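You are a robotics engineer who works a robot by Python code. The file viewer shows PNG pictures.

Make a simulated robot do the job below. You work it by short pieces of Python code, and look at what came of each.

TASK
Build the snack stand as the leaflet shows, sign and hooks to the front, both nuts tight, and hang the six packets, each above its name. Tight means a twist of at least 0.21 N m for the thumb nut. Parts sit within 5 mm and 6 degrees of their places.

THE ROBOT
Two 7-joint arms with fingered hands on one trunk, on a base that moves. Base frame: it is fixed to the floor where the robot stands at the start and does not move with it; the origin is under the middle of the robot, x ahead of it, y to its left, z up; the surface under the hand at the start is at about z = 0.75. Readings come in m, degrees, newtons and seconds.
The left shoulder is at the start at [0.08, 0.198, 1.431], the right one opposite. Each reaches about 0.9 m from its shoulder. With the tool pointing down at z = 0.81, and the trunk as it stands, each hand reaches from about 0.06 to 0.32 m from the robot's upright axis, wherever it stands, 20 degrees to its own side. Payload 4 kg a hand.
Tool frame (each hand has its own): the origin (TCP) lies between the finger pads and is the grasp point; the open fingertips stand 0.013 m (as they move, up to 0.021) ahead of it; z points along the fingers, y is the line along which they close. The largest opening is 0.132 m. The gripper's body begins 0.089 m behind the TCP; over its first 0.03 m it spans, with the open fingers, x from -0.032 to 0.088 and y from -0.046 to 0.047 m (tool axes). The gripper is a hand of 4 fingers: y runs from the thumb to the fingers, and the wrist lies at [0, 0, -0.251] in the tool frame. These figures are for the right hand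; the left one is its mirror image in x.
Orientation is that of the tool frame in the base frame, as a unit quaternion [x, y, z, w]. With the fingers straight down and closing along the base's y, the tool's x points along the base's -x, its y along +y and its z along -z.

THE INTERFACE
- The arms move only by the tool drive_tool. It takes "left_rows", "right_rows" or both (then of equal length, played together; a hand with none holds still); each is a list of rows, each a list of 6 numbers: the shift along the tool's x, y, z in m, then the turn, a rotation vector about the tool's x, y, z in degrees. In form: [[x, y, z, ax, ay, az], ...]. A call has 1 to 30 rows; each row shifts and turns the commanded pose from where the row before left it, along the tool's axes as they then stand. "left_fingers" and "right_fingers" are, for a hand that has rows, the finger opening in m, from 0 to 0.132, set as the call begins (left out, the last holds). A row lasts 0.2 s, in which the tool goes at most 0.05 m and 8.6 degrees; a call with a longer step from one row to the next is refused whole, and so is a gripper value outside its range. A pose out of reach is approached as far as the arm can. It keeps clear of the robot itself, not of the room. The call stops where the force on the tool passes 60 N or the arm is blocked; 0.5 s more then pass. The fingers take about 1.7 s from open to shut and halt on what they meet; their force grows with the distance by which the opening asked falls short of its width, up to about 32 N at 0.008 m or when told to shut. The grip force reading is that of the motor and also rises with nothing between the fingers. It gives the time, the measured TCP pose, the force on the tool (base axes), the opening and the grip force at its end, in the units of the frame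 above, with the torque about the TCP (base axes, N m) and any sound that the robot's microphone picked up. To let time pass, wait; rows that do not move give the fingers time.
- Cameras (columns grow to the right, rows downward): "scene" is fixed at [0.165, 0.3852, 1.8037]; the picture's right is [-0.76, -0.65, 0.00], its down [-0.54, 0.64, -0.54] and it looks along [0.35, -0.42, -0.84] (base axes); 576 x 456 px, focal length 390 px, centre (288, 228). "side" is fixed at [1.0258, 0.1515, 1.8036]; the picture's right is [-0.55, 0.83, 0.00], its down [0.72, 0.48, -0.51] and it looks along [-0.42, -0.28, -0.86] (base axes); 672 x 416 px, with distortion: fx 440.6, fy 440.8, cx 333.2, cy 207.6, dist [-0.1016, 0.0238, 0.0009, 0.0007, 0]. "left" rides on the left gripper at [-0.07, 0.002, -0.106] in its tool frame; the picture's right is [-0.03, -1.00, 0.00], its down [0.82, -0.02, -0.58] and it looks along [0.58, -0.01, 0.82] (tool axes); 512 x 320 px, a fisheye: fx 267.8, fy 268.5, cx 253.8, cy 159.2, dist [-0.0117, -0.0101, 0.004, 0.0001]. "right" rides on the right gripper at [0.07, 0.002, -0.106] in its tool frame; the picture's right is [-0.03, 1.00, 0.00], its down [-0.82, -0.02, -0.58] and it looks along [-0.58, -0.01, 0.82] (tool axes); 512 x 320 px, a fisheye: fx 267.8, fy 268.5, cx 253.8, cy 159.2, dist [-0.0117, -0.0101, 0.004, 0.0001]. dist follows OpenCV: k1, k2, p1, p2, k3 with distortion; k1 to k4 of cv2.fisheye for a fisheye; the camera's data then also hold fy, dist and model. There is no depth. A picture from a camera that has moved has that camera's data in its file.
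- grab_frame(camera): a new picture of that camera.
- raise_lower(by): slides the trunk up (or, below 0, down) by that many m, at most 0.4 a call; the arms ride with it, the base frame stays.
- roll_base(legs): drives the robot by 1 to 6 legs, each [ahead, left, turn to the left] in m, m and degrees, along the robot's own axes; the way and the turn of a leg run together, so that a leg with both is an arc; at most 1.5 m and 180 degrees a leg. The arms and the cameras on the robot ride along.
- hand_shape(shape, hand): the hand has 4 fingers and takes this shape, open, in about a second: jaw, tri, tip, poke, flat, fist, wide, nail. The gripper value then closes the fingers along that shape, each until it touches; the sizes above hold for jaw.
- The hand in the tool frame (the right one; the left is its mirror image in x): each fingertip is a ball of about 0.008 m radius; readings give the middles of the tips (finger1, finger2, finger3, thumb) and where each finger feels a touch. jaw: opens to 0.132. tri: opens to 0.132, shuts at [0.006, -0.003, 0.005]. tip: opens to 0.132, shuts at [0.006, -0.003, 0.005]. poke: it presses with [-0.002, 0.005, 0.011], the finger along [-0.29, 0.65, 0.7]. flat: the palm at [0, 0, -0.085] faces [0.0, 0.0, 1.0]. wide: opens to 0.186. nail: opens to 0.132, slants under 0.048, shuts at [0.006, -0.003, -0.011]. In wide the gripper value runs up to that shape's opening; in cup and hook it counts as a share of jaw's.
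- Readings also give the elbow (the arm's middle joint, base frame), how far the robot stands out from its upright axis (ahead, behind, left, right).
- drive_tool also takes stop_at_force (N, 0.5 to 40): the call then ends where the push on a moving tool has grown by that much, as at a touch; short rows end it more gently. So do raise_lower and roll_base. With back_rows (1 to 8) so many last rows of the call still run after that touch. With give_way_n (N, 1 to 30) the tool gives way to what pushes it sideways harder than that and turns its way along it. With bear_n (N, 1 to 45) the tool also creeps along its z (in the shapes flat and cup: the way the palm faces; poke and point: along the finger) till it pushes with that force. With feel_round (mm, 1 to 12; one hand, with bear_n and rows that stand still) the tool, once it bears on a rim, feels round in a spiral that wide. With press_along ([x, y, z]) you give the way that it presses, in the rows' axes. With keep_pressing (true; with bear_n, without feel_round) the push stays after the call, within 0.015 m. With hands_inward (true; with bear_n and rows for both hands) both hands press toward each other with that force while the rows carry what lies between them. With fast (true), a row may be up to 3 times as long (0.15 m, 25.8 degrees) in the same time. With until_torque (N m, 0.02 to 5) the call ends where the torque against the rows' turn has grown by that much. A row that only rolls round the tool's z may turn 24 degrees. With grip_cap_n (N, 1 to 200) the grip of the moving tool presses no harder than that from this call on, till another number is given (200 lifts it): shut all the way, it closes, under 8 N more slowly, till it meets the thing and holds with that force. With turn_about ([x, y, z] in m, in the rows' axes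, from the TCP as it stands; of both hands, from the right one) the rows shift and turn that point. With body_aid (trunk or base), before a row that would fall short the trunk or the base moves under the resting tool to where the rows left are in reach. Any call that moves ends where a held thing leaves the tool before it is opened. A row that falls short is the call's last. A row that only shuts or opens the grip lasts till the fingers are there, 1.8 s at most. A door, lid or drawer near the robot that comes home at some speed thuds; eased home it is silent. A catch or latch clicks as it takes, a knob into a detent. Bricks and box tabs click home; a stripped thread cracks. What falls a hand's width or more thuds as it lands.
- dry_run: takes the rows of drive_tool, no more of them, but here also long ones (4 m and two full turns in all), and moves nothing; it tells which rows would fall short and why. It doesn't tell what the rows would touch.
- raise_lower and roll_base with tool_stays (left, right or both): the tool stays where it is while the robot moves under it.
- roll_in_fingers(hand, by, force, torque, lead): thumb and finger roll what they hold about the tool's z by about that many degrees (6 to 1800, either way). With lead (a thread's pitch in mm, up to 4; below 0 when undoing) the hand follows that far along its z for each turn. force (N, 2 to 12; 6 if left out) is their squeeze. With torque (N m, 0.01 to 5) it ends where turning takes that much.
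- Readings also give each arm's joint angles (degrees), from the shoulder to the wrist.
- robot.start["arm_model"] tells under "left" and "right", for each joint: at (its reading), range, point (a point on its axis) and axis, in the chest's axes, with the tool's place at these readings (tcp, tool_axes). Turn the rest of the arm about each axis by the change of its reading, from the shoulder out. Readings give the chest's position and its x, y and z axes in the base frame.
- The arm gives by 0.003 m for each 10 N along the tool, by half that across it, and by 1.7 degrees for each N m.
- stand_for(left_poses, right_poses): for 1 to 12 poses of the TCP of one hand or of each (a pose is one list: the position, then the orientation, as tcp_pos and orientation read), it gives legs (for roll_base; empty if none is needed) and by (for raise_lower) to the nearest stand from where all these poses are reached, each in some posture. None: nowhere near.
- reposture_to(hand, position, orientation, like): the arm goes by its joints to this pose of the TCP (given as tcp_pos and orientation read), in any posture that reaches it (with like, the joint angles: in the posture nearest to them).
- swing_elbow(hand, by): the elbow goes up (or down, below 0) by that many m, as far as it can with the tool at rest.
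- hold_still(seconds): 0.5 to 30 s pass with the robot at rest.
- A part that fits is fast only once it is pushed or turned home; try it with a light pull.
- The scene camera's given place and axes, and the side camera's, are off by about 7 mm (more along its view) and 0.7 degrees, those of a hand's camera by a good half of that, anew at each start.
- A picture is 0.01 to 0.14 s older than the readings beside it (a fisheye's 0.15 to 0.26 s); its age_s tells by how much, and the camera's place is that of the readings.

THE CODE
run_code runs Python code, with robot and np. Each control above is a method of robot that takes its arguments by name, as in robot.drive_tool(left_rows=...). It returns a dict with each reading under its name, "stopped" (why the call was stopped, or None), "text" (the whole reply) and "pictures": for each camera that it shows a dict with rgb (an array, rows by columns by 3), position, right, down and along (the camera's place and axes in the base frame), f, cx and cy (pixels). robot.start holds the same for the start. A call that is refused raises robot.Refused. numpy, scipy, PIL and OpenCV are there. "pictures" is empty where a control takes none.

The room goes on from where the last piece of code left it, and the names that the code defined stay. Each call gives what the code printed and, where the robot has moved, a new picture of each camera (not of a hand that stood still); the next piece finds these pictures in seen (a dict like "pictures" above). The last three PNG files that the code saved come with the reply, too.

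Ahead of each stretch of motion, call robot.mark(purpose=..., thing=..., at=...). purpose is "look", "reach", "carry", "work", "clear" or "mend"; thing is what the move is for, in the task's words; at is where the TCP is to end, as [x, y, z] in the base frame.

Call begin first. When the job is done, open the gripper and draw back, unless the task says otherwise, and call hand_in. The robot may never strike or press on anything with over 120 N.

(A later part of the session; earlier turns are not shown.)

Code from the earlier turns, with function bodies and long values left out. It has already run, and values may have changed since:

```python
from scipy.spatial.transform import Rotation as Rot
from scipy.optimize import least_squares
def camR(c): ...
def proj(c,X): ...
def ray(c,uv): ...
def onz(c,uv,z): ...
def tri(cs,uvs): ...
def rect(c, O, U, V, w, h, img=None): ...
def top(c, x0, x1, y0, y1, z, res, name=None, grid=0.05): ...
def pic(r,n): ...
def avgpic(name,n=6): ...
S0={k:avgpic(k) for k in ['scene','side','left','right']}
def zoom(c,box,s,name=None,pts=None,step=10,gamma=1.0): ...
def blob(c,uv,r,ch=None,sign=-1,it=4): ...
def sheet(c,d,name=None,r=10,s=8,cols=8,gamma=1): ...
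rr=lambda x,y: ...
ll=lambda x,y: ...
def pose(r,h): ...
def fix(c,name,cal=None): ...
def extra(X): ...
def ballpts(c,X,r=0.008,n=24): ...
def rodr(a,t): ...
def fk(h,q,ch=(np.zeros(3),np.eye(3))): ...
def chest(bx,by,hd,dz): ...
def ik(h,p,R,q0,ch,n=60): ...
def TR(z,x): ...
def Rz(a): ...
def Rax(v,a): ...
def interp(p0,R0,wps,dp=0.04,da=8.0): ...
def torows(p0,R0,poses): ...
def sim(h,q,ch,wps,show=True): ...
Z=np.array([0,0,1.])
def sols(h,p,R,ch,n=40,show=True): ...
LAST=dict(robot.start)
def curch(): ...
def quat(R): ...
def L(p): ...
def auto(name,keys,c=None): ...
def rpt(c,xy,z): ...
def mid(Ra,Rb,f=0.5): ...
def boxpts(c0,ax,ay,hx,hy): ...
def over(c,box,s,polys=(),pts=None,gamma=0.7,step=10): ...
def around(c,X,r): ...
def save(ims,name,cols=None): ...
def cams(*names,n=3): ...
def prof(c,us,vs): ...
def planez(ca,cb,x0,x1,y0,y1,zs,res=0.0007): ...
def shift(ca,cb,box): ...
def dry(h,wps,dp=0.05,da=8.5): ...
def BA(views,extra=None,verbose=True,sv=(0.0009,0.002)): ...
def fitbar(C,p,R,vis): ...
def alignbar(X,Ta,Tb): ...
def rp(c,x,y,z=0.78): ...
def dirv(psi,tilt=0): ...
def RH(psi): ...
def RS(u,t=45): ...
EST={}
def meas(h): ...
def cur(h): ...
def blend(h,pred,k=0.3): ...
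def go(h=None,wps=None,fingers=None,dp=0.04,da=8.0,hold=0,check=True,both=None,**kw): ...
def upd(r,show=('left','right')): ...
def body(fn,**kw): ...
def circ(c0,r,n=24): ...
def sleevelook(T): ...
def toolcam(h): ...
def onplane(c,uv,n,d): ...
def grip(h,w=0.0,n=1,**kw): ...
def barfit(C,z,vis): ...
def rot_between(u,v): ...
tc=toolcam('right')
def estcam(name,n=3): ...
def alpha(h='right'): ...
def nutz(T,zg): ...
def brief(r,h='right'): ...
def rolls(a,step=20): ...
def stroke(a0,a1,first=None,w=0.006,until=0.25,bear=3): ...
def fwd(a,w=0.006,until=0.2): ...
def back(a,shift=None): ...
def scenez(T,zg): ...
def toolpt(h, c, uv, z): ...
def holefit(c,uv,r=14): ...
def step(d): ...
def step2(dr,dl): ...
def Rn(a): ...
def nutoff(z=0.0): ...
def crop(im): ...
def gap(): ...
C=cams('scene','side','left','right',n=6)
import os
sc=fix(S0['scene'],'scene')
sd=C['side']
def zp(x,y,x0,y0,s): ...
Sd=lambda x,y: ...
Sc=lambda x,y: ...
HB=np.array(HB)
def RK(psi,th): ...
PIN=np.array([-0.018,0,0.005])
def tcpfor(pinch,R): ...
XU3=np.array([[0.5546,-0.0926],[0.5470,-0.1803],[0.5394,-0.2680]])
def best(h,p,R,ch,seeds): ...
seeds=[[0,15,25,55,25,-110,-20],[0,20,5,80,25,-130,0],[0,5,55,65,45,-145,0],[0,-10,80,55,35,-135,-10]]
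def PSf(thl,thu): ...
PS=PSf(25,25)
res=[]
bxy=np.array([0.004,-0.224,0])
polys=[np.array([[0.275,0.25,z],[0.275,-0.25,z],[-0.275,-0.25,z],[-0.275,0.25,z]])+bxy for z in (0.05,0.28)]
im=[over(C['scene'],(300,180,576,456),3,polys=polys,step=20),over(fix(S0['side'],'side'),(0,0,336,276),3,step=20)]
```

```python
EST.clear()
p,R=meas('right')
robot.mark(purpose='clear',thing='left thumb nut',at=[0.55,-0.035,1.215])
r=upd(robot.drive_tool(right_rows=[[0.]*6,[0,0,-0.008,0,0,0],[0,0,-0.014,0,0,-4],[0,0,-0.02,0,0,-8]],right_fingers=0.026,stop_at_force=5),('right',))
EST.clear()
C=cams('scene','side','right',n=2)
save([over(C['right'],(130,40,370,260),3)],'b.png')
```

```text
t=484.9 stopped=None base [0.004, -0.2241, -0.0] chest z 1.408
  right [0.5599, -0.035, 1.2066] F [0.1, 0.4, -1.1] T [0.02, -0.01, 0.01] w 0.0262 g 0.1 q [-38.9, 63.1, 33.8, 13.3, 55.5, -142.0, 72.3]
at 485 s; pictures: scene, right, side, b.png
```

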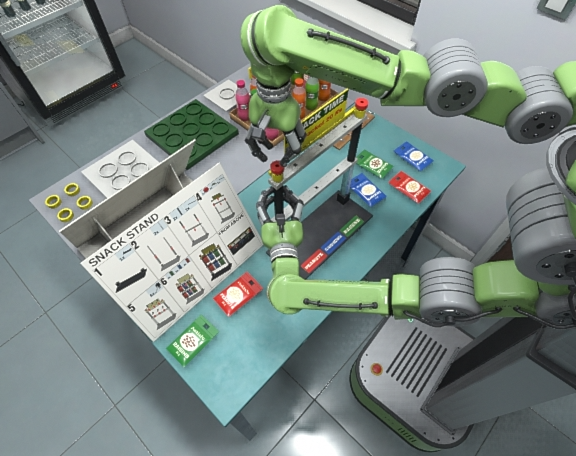

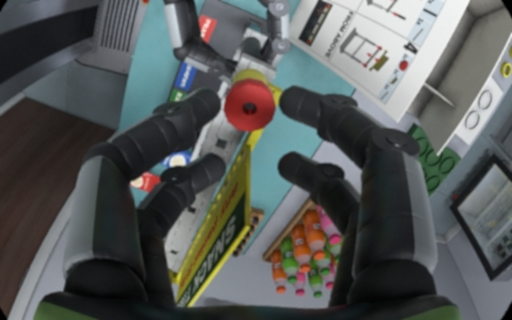

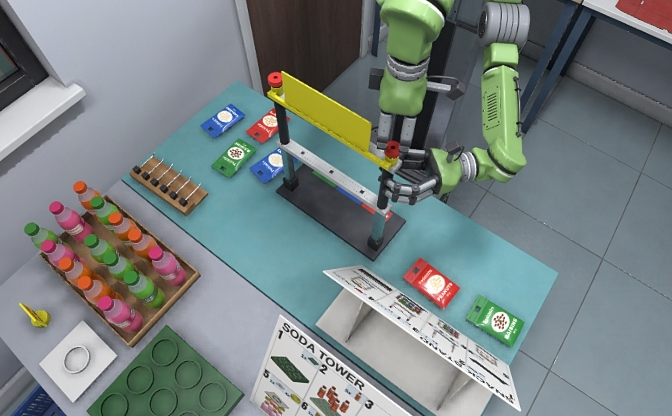

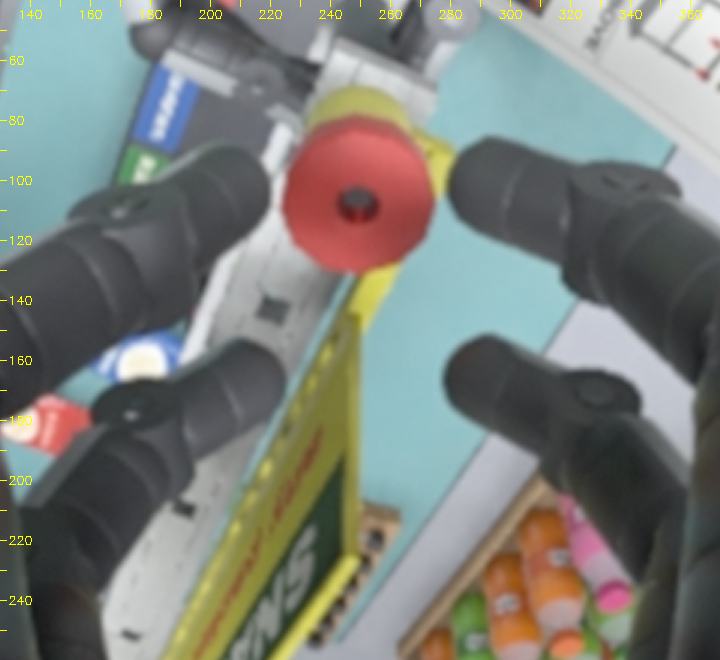

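```python
pl,Rl=meas('left')
park=np.array([0.004+0.38,-0.224+0.44,1.05]); Rp=TR(dirv(-15),-Z)
Q=sim('left',np.array(LAST['left_joint angles']),curch(),[(pl-0.06*Rl[:,2],Rl),(park,Rp)])
print(dry('left',[(pl-0.06*Rl[:,2],Rl),(park,Rp)]))
# right arm after the roll
chN=chest(0.01,-0.46,20,-0.023); q=np.array(LAST['right_joint angles']); p0,R0,_,_=fk('right',q,chN); print(p0)
Rr=RK(-0.8,25); g0=tcpfor(HB[0]+[0,0,0.004],Rr)
Q=sim('right',q,chN,[(np.array([0.46,-0.25,1.12]),RK(10,20)),(np.array([0.52,-0.44,1.0]),RK(0,25)),(g0-0.06*Rr[:,2],Rr),(g0,Rr)])
```

```text
[0.515 0.007 1.062] [  39  -36   84   26  123 -102   15] err 0.000 elbow [0.12 0.01 1.18]
[0.384 0.216 1.05 ] [  79  -40   85   26  127 -115   19] err 0.000 elbow [0.09 0.01 1.19]
every row is in reach
left fingertips at the last pose, as now bent (base frame): [[0.392, 0.23, 1.068], [0.392, 0.232, 1.032], [0.386, 0.201, 1.031], [0.385, 0.2, 1.067]]
[ 0.46715176 -0.0934962   1.20876879]
[ 0.46 -0.25  1.12] [ -38    0   59   72   51 -156   16] err 0.000 elbow [ 0.24 -0.48  1.19]
[ 0.52 -0.44  1.  ] [ -14  -16   33  104   30 -125  -17] err 0.000 elbow [ 0.18 -0.6   1.1 ]
[ 0.708 -0.53   0.834] [  9  18   6  63  15 -74 -56] err 0.000 elbow [ 0.3  -0.59  1.11]
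[ 0.733 -0.531  0.78 ] [  9  34  -4  42   8 -55 -61] err 0.000 elbow [ 0.35 -0.58  1.14]
at 485 s; pictures: scene, side
```

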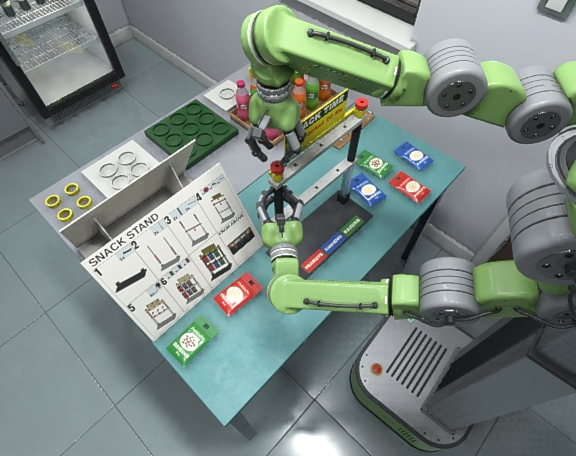

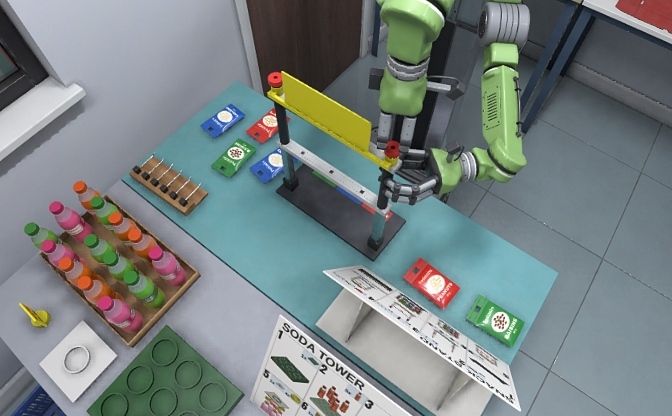

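```python
robot.mark(purpose='clear',thing='left sleeve',at=[float(v) for v in park])
EST.clear()
r=go('left',[(pl,Rl),(pl-0.02*Rl[:,2],Rl),(pl-0.06*Rl[:,2],Rl),(park,Rp)],fingers=0.045)
C=cams('scene','side',n=1)
print(blob(C['side'],(274.5,77.5),3.2,0))
```

```text
t=488.4 stopped=None base [0.004, -0.2241, -0.0] chest z 1.4077
  left [0.3851, 0.2155, 1.0464] F [-0.2, 0.0, -0.4] T [-0.03, -0.05, 0.0] w 0.0444 g 0.0 q [78.5, -39.4, 82.2, 28.9, 126.9, -114.8, 19.7]
  miss mm [ 1.1 -0.5 -3.6] deg [-0.16  0.02 -0.11]
[274.03704972  77.71864224]
at 488 s; pictures: scene, left, side
```

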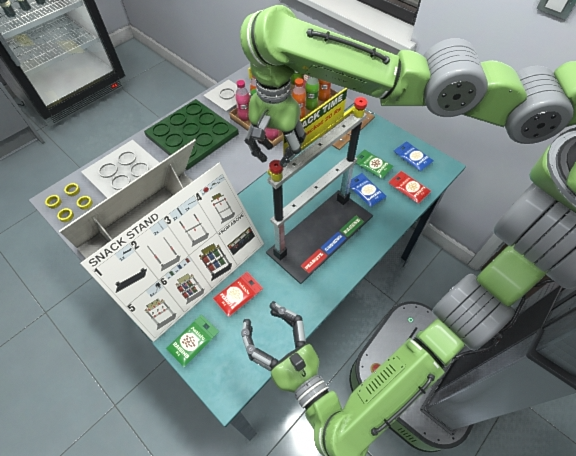

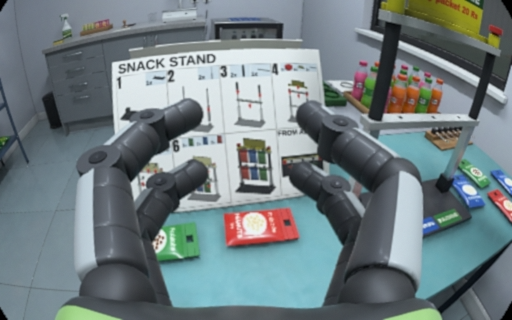

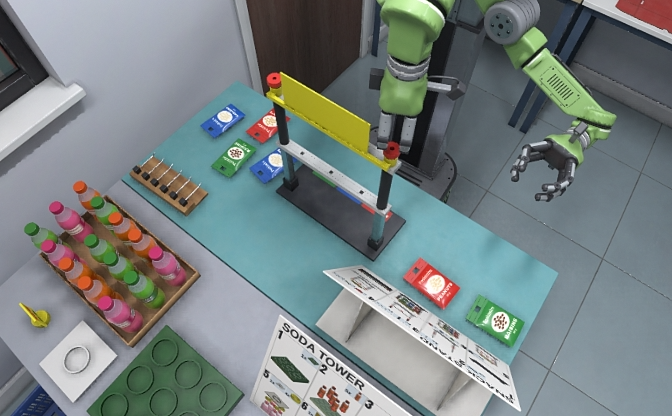

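```python
robot.mark(purpose='reach',thing='first hook',at=[float(v) for v in g0])
r=body('roll_base',legs=[[-0.035,-0.233,20]])
print(LAST['stands out'])
```

```text
t=490.8 stopped=None base [0.0039, -0.4568, 20.3] chest z 1.4083
  left [0.2153, 0.0887, 1.0486] F [-0.2, -0.3, 0.1] T [0.0, -0.02, -0.01] w 0.0444 g 0.1 q [78.5, -39.3, 82.1, 28.9, 126.8, -114.6, 19.6]
  right [0.4656, -0.0866, 1.2066] F [0.6, 0.9, 0.3] T [0.02, -0.02, 0.02] w 0.0262 g 0.2 q [-38.8, 63.1, 33.7, 13.4, 55.5, -141.9, 72.2]
[0.626, 0.275, 0.56, 0.293]
at 491 s; pictures: scene, right, left, side
```

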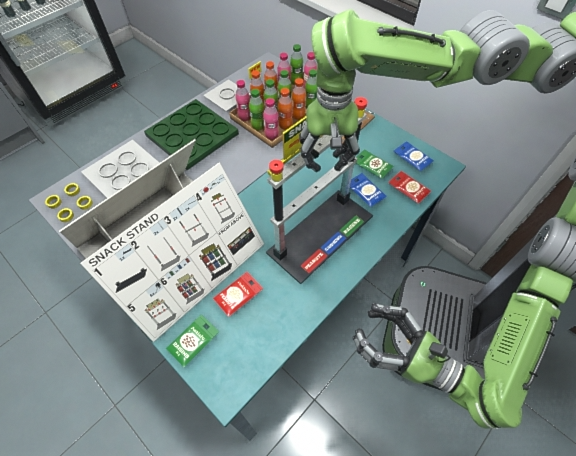

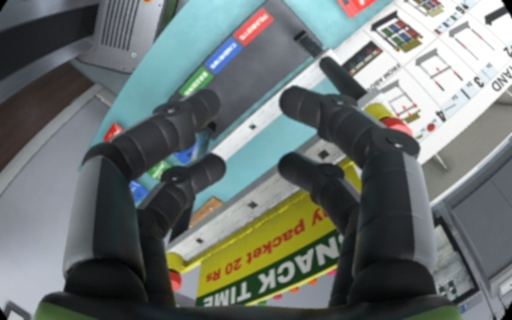

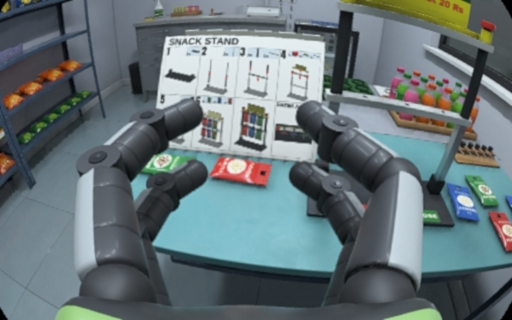

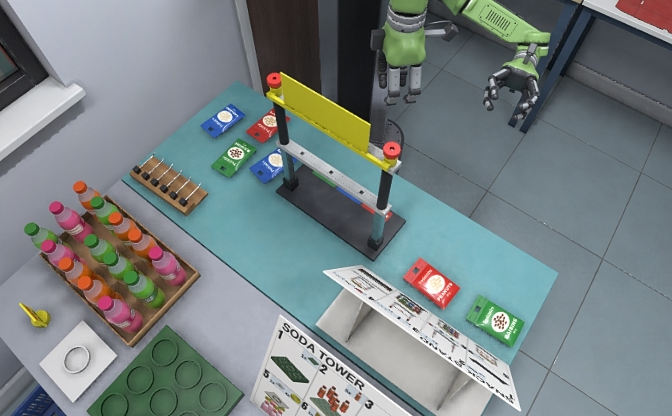

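```python
CV1=cams('scene','side','right','left',n=5)
pre=g0-0.05*Rr[:,2]
wps=[(np.array([0.45,-0.25,1.10]),RK(12,20)),(np.array([0.49,-0.44,0.99]),RK(2,25)),(np.array([0.62,-0.52,0.90]),Rr),(pre,Rr,0.03)]
print(dry('right',wps))
r=go('right',wps,fingers=0.024,dp=0.045)
C=cams('scene','side','right',n=4)
save([over(C['right'],(130,20,370,240),4,pts=HB)],'b.png')
```

```text
every row is in reach
right fingertips at the last pose, as now bent (base frame): [[0.698, -0.507, 0.814], [0.731, -0.507, 0.829], [0.73, -0.55, 0.829], [0.697, -0.549, 0.814]]
t=496.1 stopped=None base [0.0039, -0.4566, 20.3] chest z 1.4113
  right [0.713, -0.5282, 0.8252] F [0.5, 0.4, -0.5] T [0.01, 0.01, 0.03] w 0.0232 g 0.0 q [9.7, 13.4, 21.9, 46.6, 12.4, -67.3, -57.9]
  miss mm [1.  2.1 0.3] deg [-0.14 -0.18 -0.17]
at 496 s; pictures: scene, right, left, side, b.png
```

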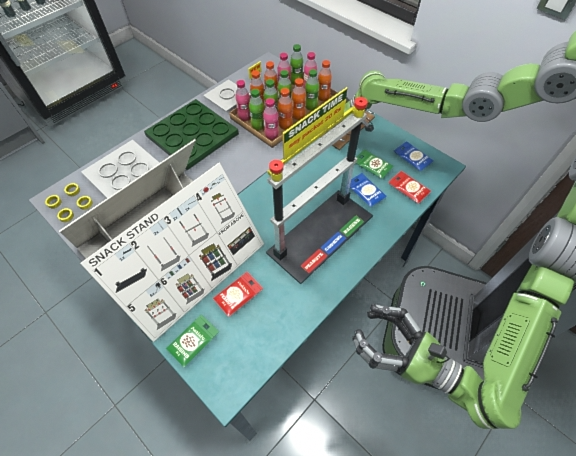

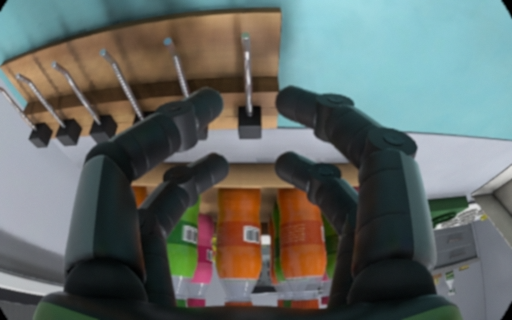

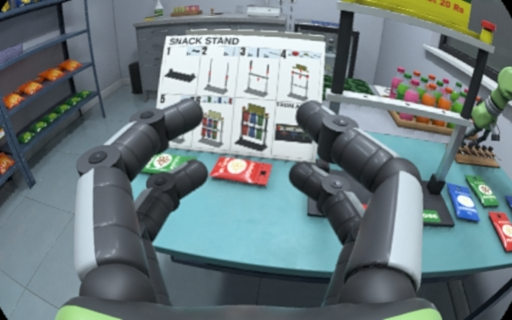

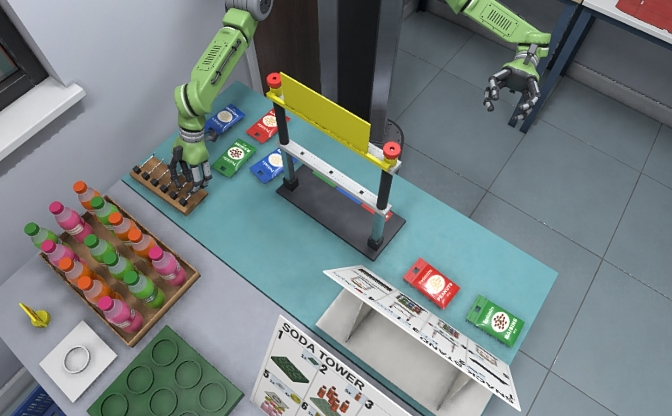

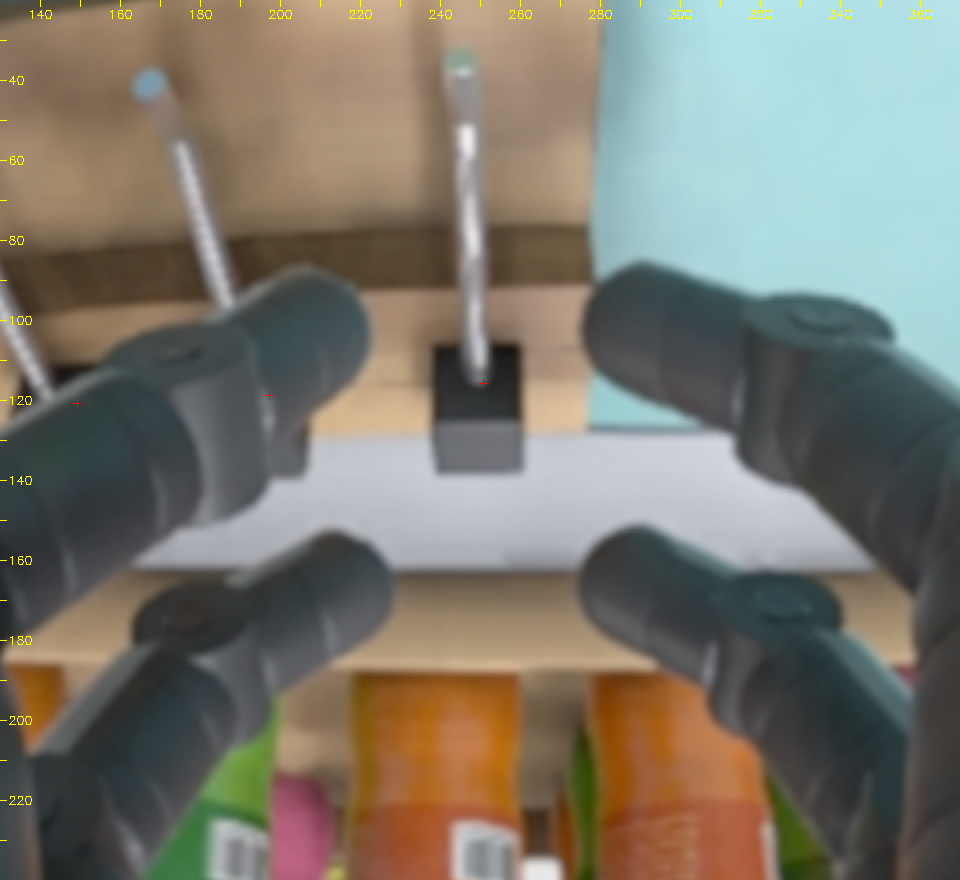

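```python
CV2=C
f0=dirv(-0.8); l0=np.cross(Z,f0)
ob={(-1,-1,0):(238.2,106.3),(-1,1,0):(260.3,106.0),(-1,-1,1):(238.4,125.3),(-1,1,1):(260.8,125.1),(1,-1,1):(239.2,138.6),(1,1,1):(260.9,138.4)}
def corner(x,k): return x[:3]+k[0]*x[4]/2*f0+k[1]*x[3]/2*l0+k[2]*x[5]*Z
def edges(c0,w,d,h,f):
    l=np.cross(Z,f); b=boxpts(c0,f,l,d/2,w/2); return [b,b+h*Z]+[np.array([p,p+h*Z]) for p in b]
for zb in (0.768,0.770,0.772,0.774):
    def res(x): return np.r_[np.concatenate([proj(C['right'],corner(x,k))[0]-uv for k,uv in ob.items()]),(x[2]-zb)*1e4]
    o=least_squares(res,[0.752,-0.531,zb,0.016,0.016,0.018],x_scale=0.001); print(np.round(o.x,4),np.round(o.fun,1))
    if zb==0.770: xb=o.x
ims=[over(sd,around(sd,HB[0],12),25,polys=edges(xb[:3],xb[3],xb[4],xb[5],f0)[:2]),over(sc,around(sc,HB[0],12),25,polys=edges(xb[:3],xb[3],xb[4],xb[5],f0)[:2])]
save(ims,'a.png')
for uv in [(207,101),(175,107),(290,101),(335,99),(213,167),(177,175),(290,166),(325,170)]:
    x=0.018 if uv[1]<130 else -0.018; cap=uv[0]<200 or uv[0]>300
    print(uv,np.round(onplane(tc,[uv],[1,0,0],x+(0.009 if cap else 0))[0],4))
print(LAST['right_fingertips'],proj(tc,LAST['right_fingertips']))
```

```text
[ 0.7618 -0.5321  0.768   0.0158  0.0164  0.0173] [ 0.3  0.1 -0.  -0.1 -0.5  0.2  0.  -0.1  0.3  0.1 -0.  -0.1  0. ]
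[ 0.7593 -0.532   0.77    0.0156  0.0162  0.017 ] [ 0.3  0.1 -0.  -0.1 -0.5  0.2  0.  -0.1  0.3  0.1 -0.  -0.1 -0. ]
[ 0.7569 -0.5318  0.772   0.0153  0.0159  0.0168] [ 0.3  0.1 -0.  -0.1 -0.5  0.2  0.  -0.1  0.3  0.1 -0.  -0.1  0. ]
[ 0.7544 -0.5317  0.774   0.0151  0.0156  0.0165] [ 0.3  0.1 -0.  -0.1 -0.5  0.2  0.  -0.1  0.3  0.1 -0.  -0.1  0. ]
(207, 101) [ 0.018  -0.0204  0.0123]
(175, 107) [ 0.027  -0.0285 -0.0133]
(290, 101) [0.018  0.0197 0.0094]
(335, 99) [ 0.027   0.0358 -0.0091]
(213, 167) [-0.018  -0.0206  0.0067]
(177, 175) [-0.009 -0.035 -0.011]
(290, 166) [-0.018   0.0209  0.0061]
(325, 170) [-0.009   0.0356 -0.0097]
[[0.0179, 0.0202, 0.0053], [-0.0181, 0.0206, 0.0052], [-0.0184, -0.0199, 0.0048], [0.0186, -0.0199, 0.0051]] [[292.21618894 104.6775895 ]
 [289.64870624 167.16355816]
 [213.88877305 169.72634956]
 [205.51422132 105.86427124]]
at 496 s; pictures: a.png
```

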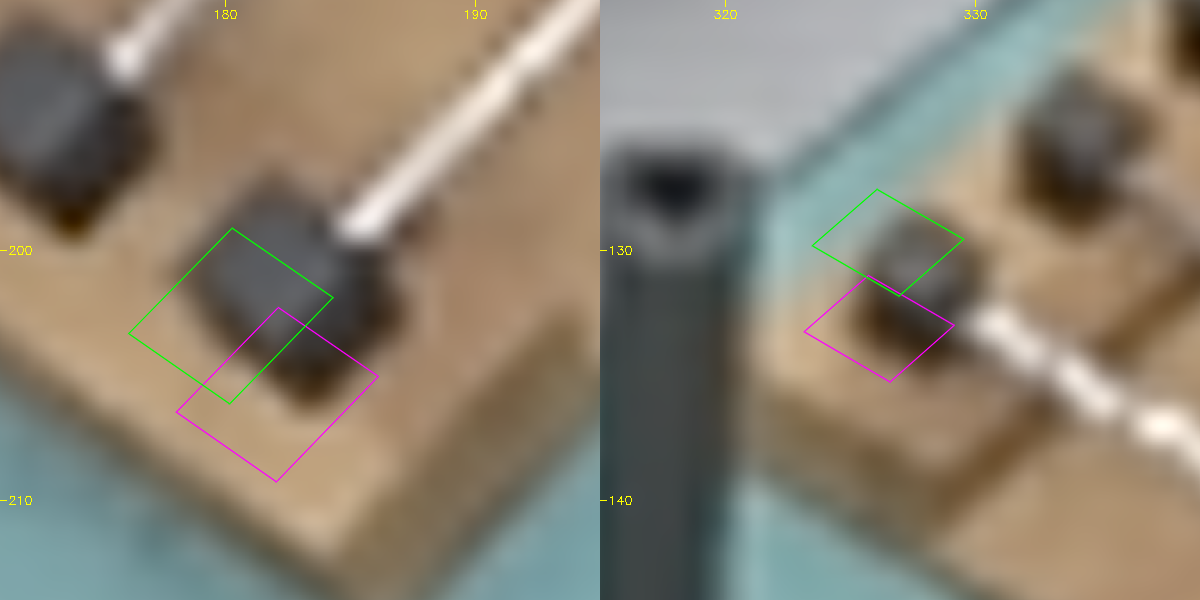

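```python
p,R=meas('right'); tips=np.array(LAST['right_fingertips'])@R.T+p
save([over(C['right'],(0,20,220,160),6,step=10)],'a.png')
save([over(C['side'],around(C['side'],p,30),12,pts=tips),over(CV1['side'],(370,70,430,130),12,pts=np.array([[0.0179,0.0205,0.005],[-0.018,0.0205,0.005],[-0.018,-0.0205,0.005],[0.018,-0.0205,0.005]])@(np.array([CV1['right'][k] for k in('right','down','along')]).T@np.array([tc[k] for k in('right','down','along')])).T+(CV1['right']['position']-(np.array([CV1['right'][k] for k in('right','down','along')]).T@np.array([tc[k] for k in('right','down','along')]))@tc['position']))],'b.png')
print(C['right']['position']-(p+R@tc['position']))
```

```text
[ 0.00013711 -0.00181975  0.00190404]
at 496 s; pictures: a.png, b.png
```

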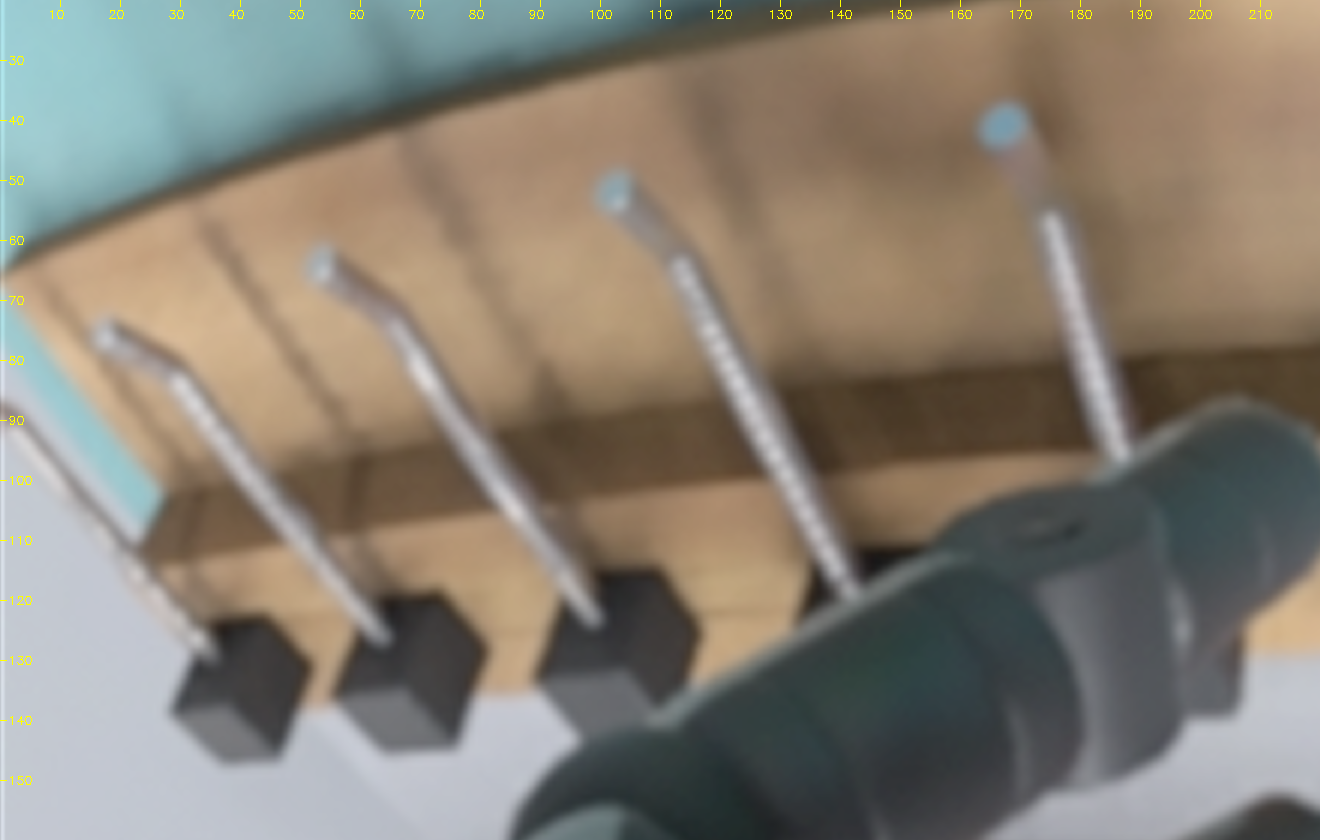

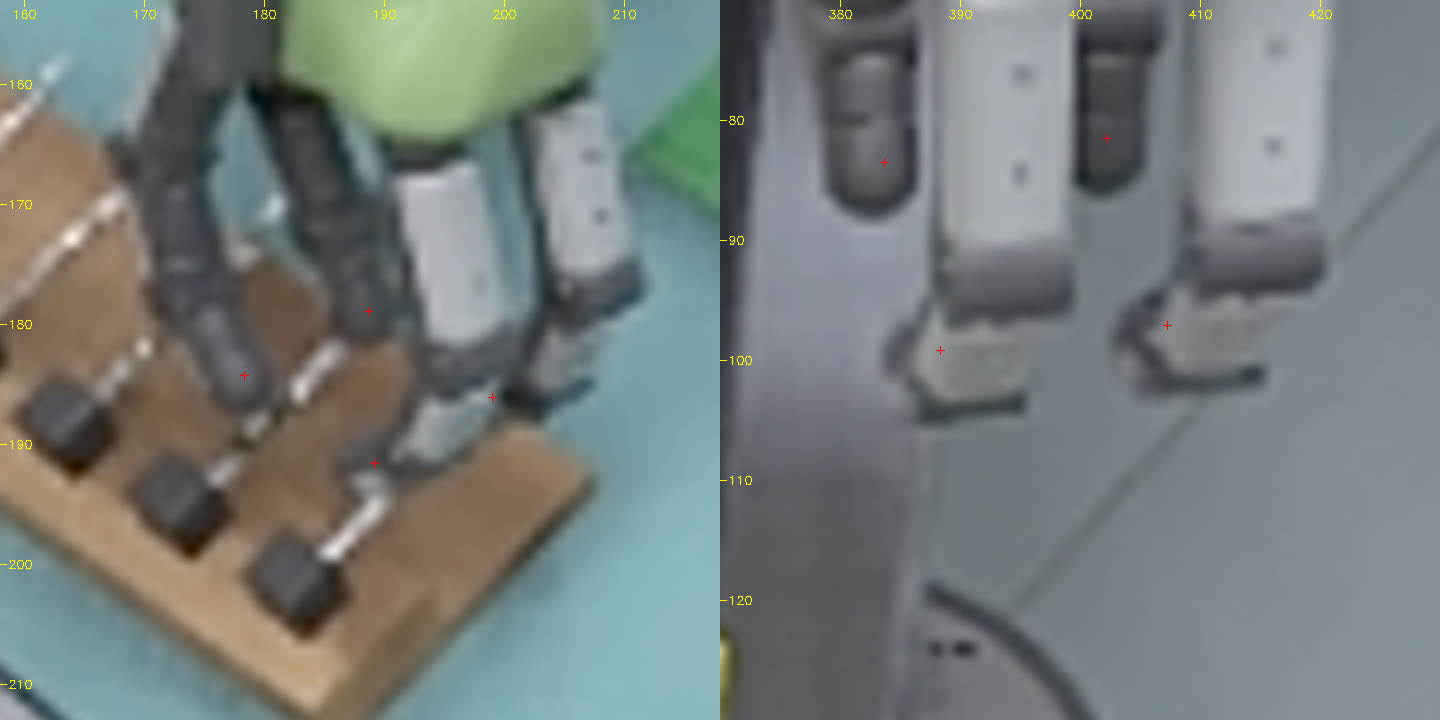

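```python
def handcam(p,R,h='right'):
    t=toolcam(h); o=dict(t); o['position']=p+R@t['position']
    for k in('right','down','along'): o[k]=R@t[k]
    return o
OB=[(0,k,uv) for k,uv in ob.items()]+[(3,(-1,1,0),(110,115)),(3,(1,1,0),(116.5,126)),(3,(-1,-1,1),(89.7,132.5)),(3,(-1,1,1),(102.5,131.7)),
 (4,(-1,1,0),(73.5,119)),(4,(1,1,0),(81,129)),(4,(-1,-1,1),(55.5,135.3)),(4,(-1,1,1),(67,134.6)),(4,(1,1,1),(76,144.5)),(4,(1,-1,1),(64.5,144.8)),
 (5,(-1,1,0),(44.2,123)),(5,(1,1,0),(51.8,132)),(5,(-1,-1,1),(28.5,138.5)),(5,(-1,1,1),(37.5,137.5)),(5,(1,1,1),(46.5,146.5)),(5,(1,-1,1),(37.5,147))]
TP=[(245,35.5),(167.3,40.7),(102.7,51.8),(53.8,63.7),(17.7,75.6)]
hc=handcam(*cur('right'))
def model(x,sp=0.038):
    f=dirv(x[6]); l=np.cross(Z,f); l=l+Z*x[9]
    P=[x[:3]-i*sp*l+k[0]*x[4]/2*f+k[1]*x[3]/2*l+k[2]*x[5]*Z for i,k,_ in OB]+[x[:3]-i*sp*l-x[7]*f+x[8]*Z for i in range(5)]
    return np.array(P)
UV=np.array([o_[2] for o_ in OB]+TP)
o=least_squares(lambda x:(proj(hc,model(x))-UV).ravel(),[0.752,-0.531,0.77,0.016,0.016,0.018,-0.8,0.072,0.017,0],x_scale=[.001]*6+[1,.001,.001,.01]); print(np.round(o.x,4),np.round(np.abs(o.fun).max(),2),np.round(o.fun.std(),2))
J=o.jac; print(np.round(np.sqrt(np.diag(np.linalg.inv(J.T@J)))*0.4,4))
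xr=o.x; print(cur('right')[0],meas('right')[0])
print('bend',[np.round(onplane(hc,[uv],l0,l0@(xr[:3]-i*0.038*l0))[0]-xr[:3],4) for i,uv in((2,(113,63)),(3,(66,73)),(4,(29.5,82.5)))],'root',[np.round(onplane(hc,[uv],l0,l0@(xr[:3]-i*0.038*l0))[0]-xr[:3],4) for i,uv in((3,(99,123.5)),(4,(63.7,126.3)))])
```

```text
[ 0.7506 -0.5314  0.7748  0.0143  0.0147  0.0157 -1.0142  0.073   0.0111
  0.0037] 1.13 0.38
[4.000e-04 1.000e-04 3.000e-04 2.000e-04 2.000e-04 2.000e-04 1.042e-01
 3.000e-04 3.000e-04 1.700e-03]
[ 0.7123194  -0.52965411  0.82501609] [ 0.713  -0.5282  0.8252]
bend [array([-0.0621, -0.0751,  0.0063]), array([-0.0621, -0.1131,  0.0057]), array([-0.0632, -0.1511,  0.006 ])] root [array([-0.0095, -0.1139,  0.0073]), array([-0.0108, -0.1519,  0.0069])]
at 496 s; pictures: none, as the robot has not moved
```

```python
a=onz(hc,[(270,91.3)],xr[2])[0]; b=onplane(hc,[(270,76.5)],f0,f0@a)[0]; print('step',np.round(a-xr[:3],4),np.round(b-xr[:3],4))
fr=dirv(-1.0); lr=np.cross(Z,fr); Rr=RK(-1.0,25)
HK=[xr[:3]-i*0.038*lr for i in range(6)]
PH=0.0105
g=tcpfor(HK[0]+PH*Z+0.001*lr,Rr)
robot.mark(purpose='reach',thing='first hook',at=[float(v) for v in g])
r=go('right',[(g-0.02*Rr[:,2],Rr,0.02),(g,Rr,0.007)],fingers=0.019,stop_at_force=3)
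C=cams('right',n=3)
save([over(C['right'],(170,60,330,220),5)],'b.png'); print(r.get('right_touch'))
```

```text
step [-0.0218  0.014   0.    ] [-0.0218  0.0147 -0.0139]
t=498.9 stopped=stopped in row 5 (right hand): the force on the tool changed by as much as was asked; the  base [0.0039, -0.4566, 20.3] chest z 1.4131
  right [0.7324, -0.527, 0.7848] F [-0.7, 1.0, 1.9] T [-0.04, -0.03, 0.06] w 0.0186 g 0.0 q [10.1, 27.4, 11.0, 30.7, 6.6, -51.9, -61.3]
  * right_touch [None, None, [-0.0158, -0.0284, -0.0004], None]
  miss mm [0.2 3.1 2.6] deg [-0.27 -0.07  0.12]
[None, None, [-0.0158, -0.0284, -0.0004], None]
at 499 s; pictures: scene, right, left, side, b.png
```

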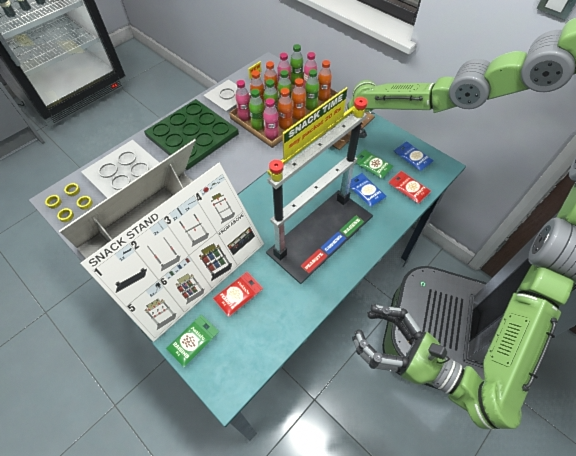

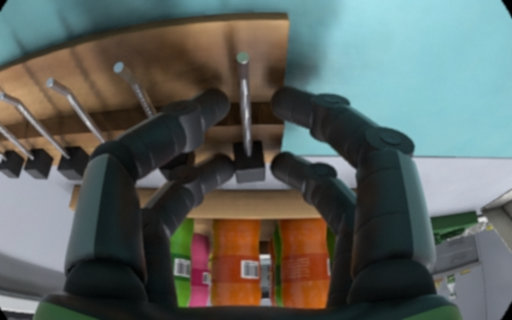

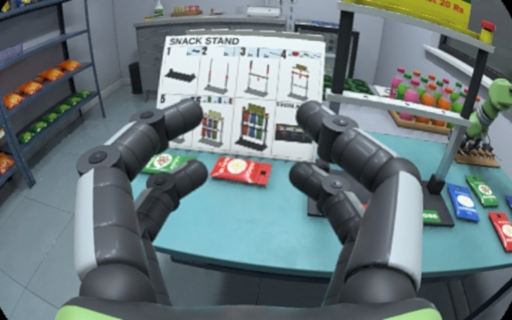

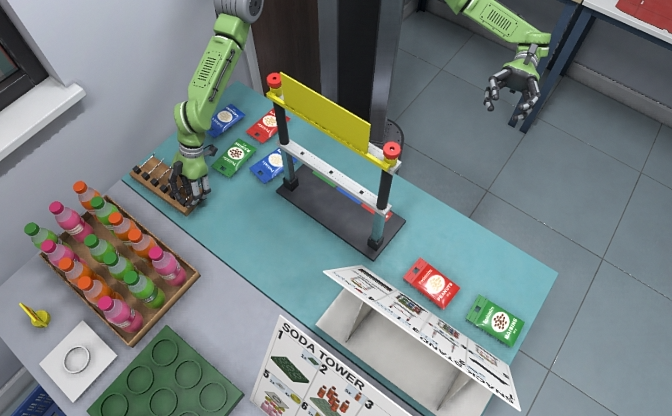

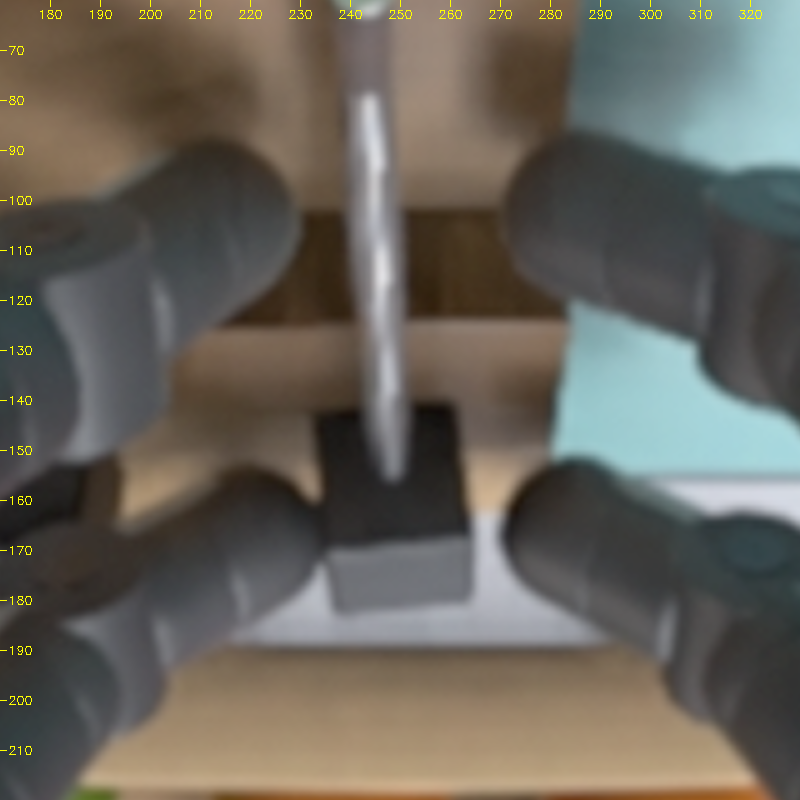

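```python
BW,BD,BH=0.0143,0.0145,0.0157
def hookpts(x,keys):
    # x: block-bottom centre in tool frame, rotvec (tool frame) applied to the nominal axes
    t=np.radians(25); f=np.array([-np.cos(t),0,np.sin(t)]); up=np.array([-np.sin(t),0,-np.cos(t)]); l=np.cross(up,f)
    Rm=Rot.from_rotvec(x[3]*f+x[4]*l+x[5]*up).as_matrix(); f,l,up=Rm@f,Rm@l,Rm@up
    o=[]
    for k in keys:
        if k=='tip': o.append(x[:3]-0.073*f+0.0111*up)
        else: o.append(x[:3]+k[0]*BD/2*f+k[1]*BW/2*l+k[2]*BH*up)
    return np.array(o),np.array([f,l,up]).T
def hookfit(obs):
    keys=list(obs); uv=np.array([obs[k] for k in keys])
    o=least_squares(lambda x:np.r_[(proj(tc,hookpts(x,keys)[0])-uv).ravel(),x[3:]*3],[-0.014,0,0.014,0,0,0],x_scale=[.001]*3+[.01]*3)
    A=hookpts(o.x,keys)[1]; print('bottom (tool)',np.round(o.x[:3],4),'roll,pitch,yaw',np.round(np.degrees(o.x[3:]),1),'pinch in hook axes (f,l,up)',np.round(A.T@(PIN-o.x[:3])*1000,1),'res',np.round(np.abs(o.fun).max(),2)); return o.x,A
save([over(C['right'],(200,30,300,100),8)],'b.png')
x_,A_=hookfit({(-1,-1,0):(233,142.5),(-1,1,0):(261,141),(-1,-1,1):(235,169.3),(-1,1,1):(264,166.8),(1,-1,1):(237,183),(1,1,1):(264.5,180),'tip':(243,58.5)})
print(r['right_fingertips'])
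```

```text
bottom (tool) [-0.0118 -0.0017  0.0142] roll,pitch,yaw [-4.6  1.5 -0.6] pinch in hook axes (f,l,up) [ 1.4  0.8 11.1] res 1.18
[[0.0177, 0.0165, 0.0051], [-0.0187, 0.0167, 0.0045], [-0.0183, -0.0159, 0.005], [0.0192, -0.017, 0.005]]
at 499 s; pictures: b.png
```

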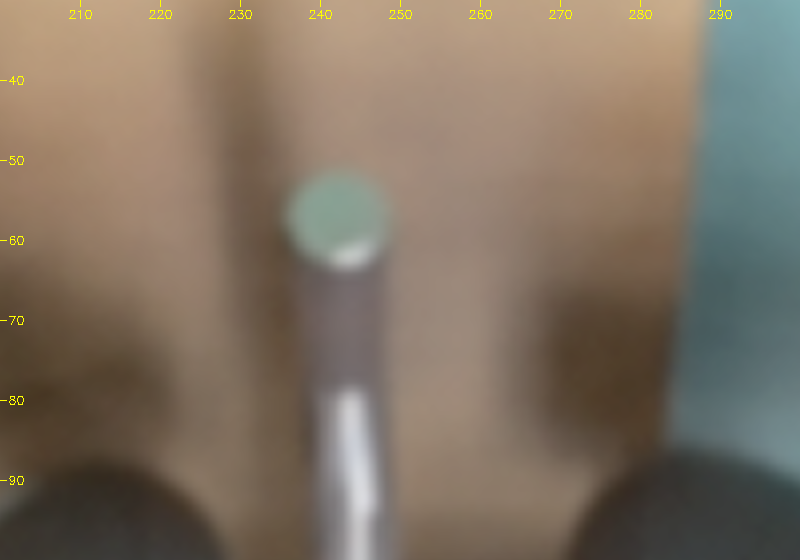

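```python
p,R=cur('right')
r=upd(robot.drive_tool(right_rows=[[0,-0.0015,0,0,0,0],[0.]*6,[0.]*6,[0.]*6],right_fingers=0.0),('right',)); EST['right']=(p+R@[0,-0.0015,0],R)
print(r['right_fingertips'],r.get('right_touch'))
C=cams('right',n=3)
save([over(C['right'],(170,40,330,220),5)],'b.png')
```

```text
t=500.2 stopped=None base [0.0039, -0.4566, 20.3] chest z 1.4131
  right [0.7317, -0.5306, 0.7835] F [-0.4, 1.15, 1.82] T [-0.07, 0.01, -0.01] w 0.0039 g 31.4 q [10.2, 27.3, 11.0, 30.8, 6.7, -51.8, -61.5]
  * right_touch [None, [-0.0182, 0.0081, 0.004], [-0.0184, -0.0078, 0.0057], None]
[[0.0184, 0.0051, 0.0041], [-0.0183, 0.0126, 0.0042], [-0.0185, -0.0129, 0.0044], [0.0189, -0.0051, 0.0042]] [None, [-0.0182, 0.0081, 0.004], [-0.0184, -0.0078, 0.0057], None]
at 500 s; pictures: scene, right, left, side, b.png
```

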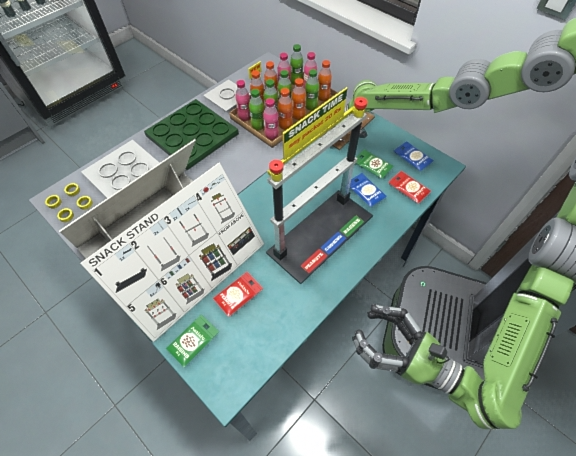

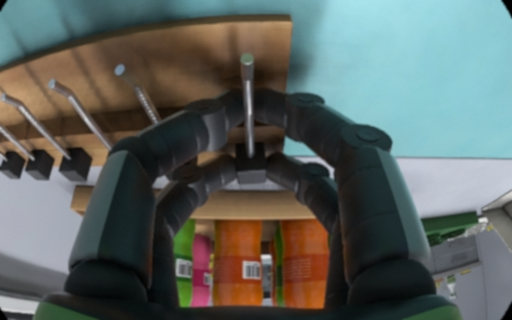

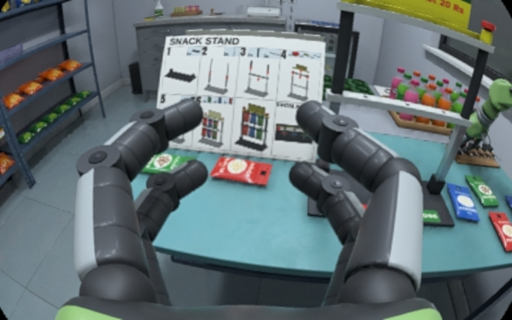

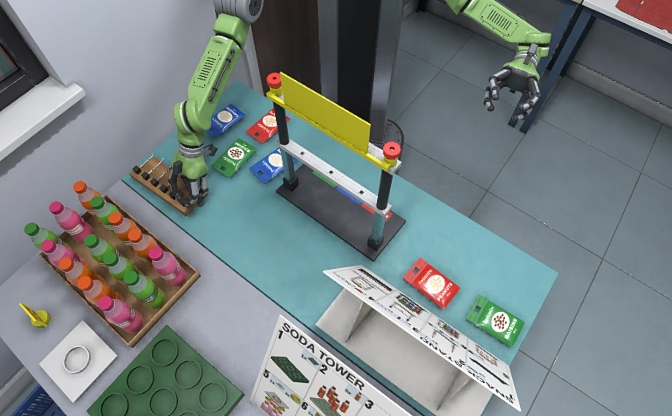

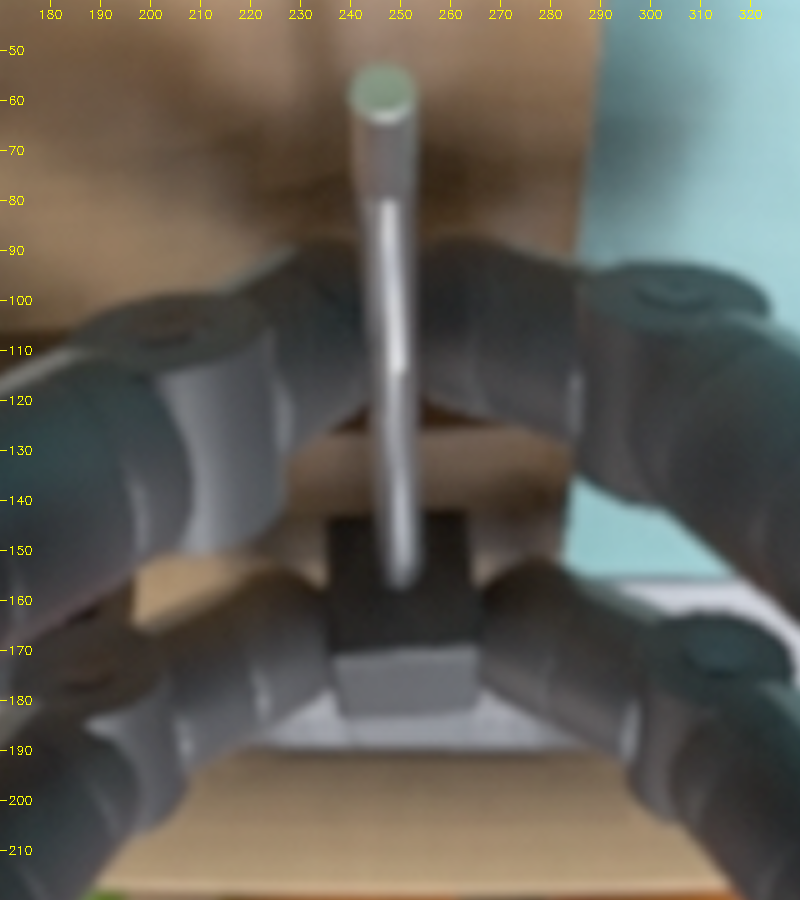

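```python
x_,A_=hookfit({(-1,-1,0):(235.4,143.4),(-1,1,0):(263.4,142.4),(-1,-1,1):(236.5,170.8),(-1,1,1):(265.4,169.2),(1,-1,1):(238.2,183.3),(1,1,1):(265.6,182),'tip':(246.5,58.3)})
p,R=cur('right')
robot.mark(purpose='carry',thing='hook 1 to the lower bar, left hole',at=[0.536,-0.091,0.968])
r=go('right',[(p+0.016*Z,R,0.005),(p+0.04*Z,R,0.012)],stop_at_force=5)
C=cams('right','side',n=4)
save([over(C['right'],(170,40,330,220),5,gamma=0.5),over(C['side'],around(C['side'],p+0.03*Z,30),12)],'b.png')
```

```text
bottom (tool) [-0.0117 -0.0005  0.0127] roll,pitch,yaw [-2.5  1.2 -0.8] pinch in hook axes (f,l,up) [2.3 0.1 9.8] res 0.71
t=502.3 stopped=None base [0.0039, -0.4566, 20.3] chest z 1.4131
  right [0.7325, -0.53, 0.8229] F [-0.8, 0.5, 0.2] T [0.0, 0.0, 0.01] w 0.0045 g 31.7 q [10.3, 18.9, 20.8, 38.6, 11.1, -62.9, -59.7]
  * right_touch [None, [-0.0181, 0.0078, 0.0043], [-0.0181, -0.0081, 0.004], None]
  miss mm [ 0.1 -1.5 -1.9] deg [-0.11 -0.03 -0.05]
at 502 s; pictures: scene, right, side, b.png
```

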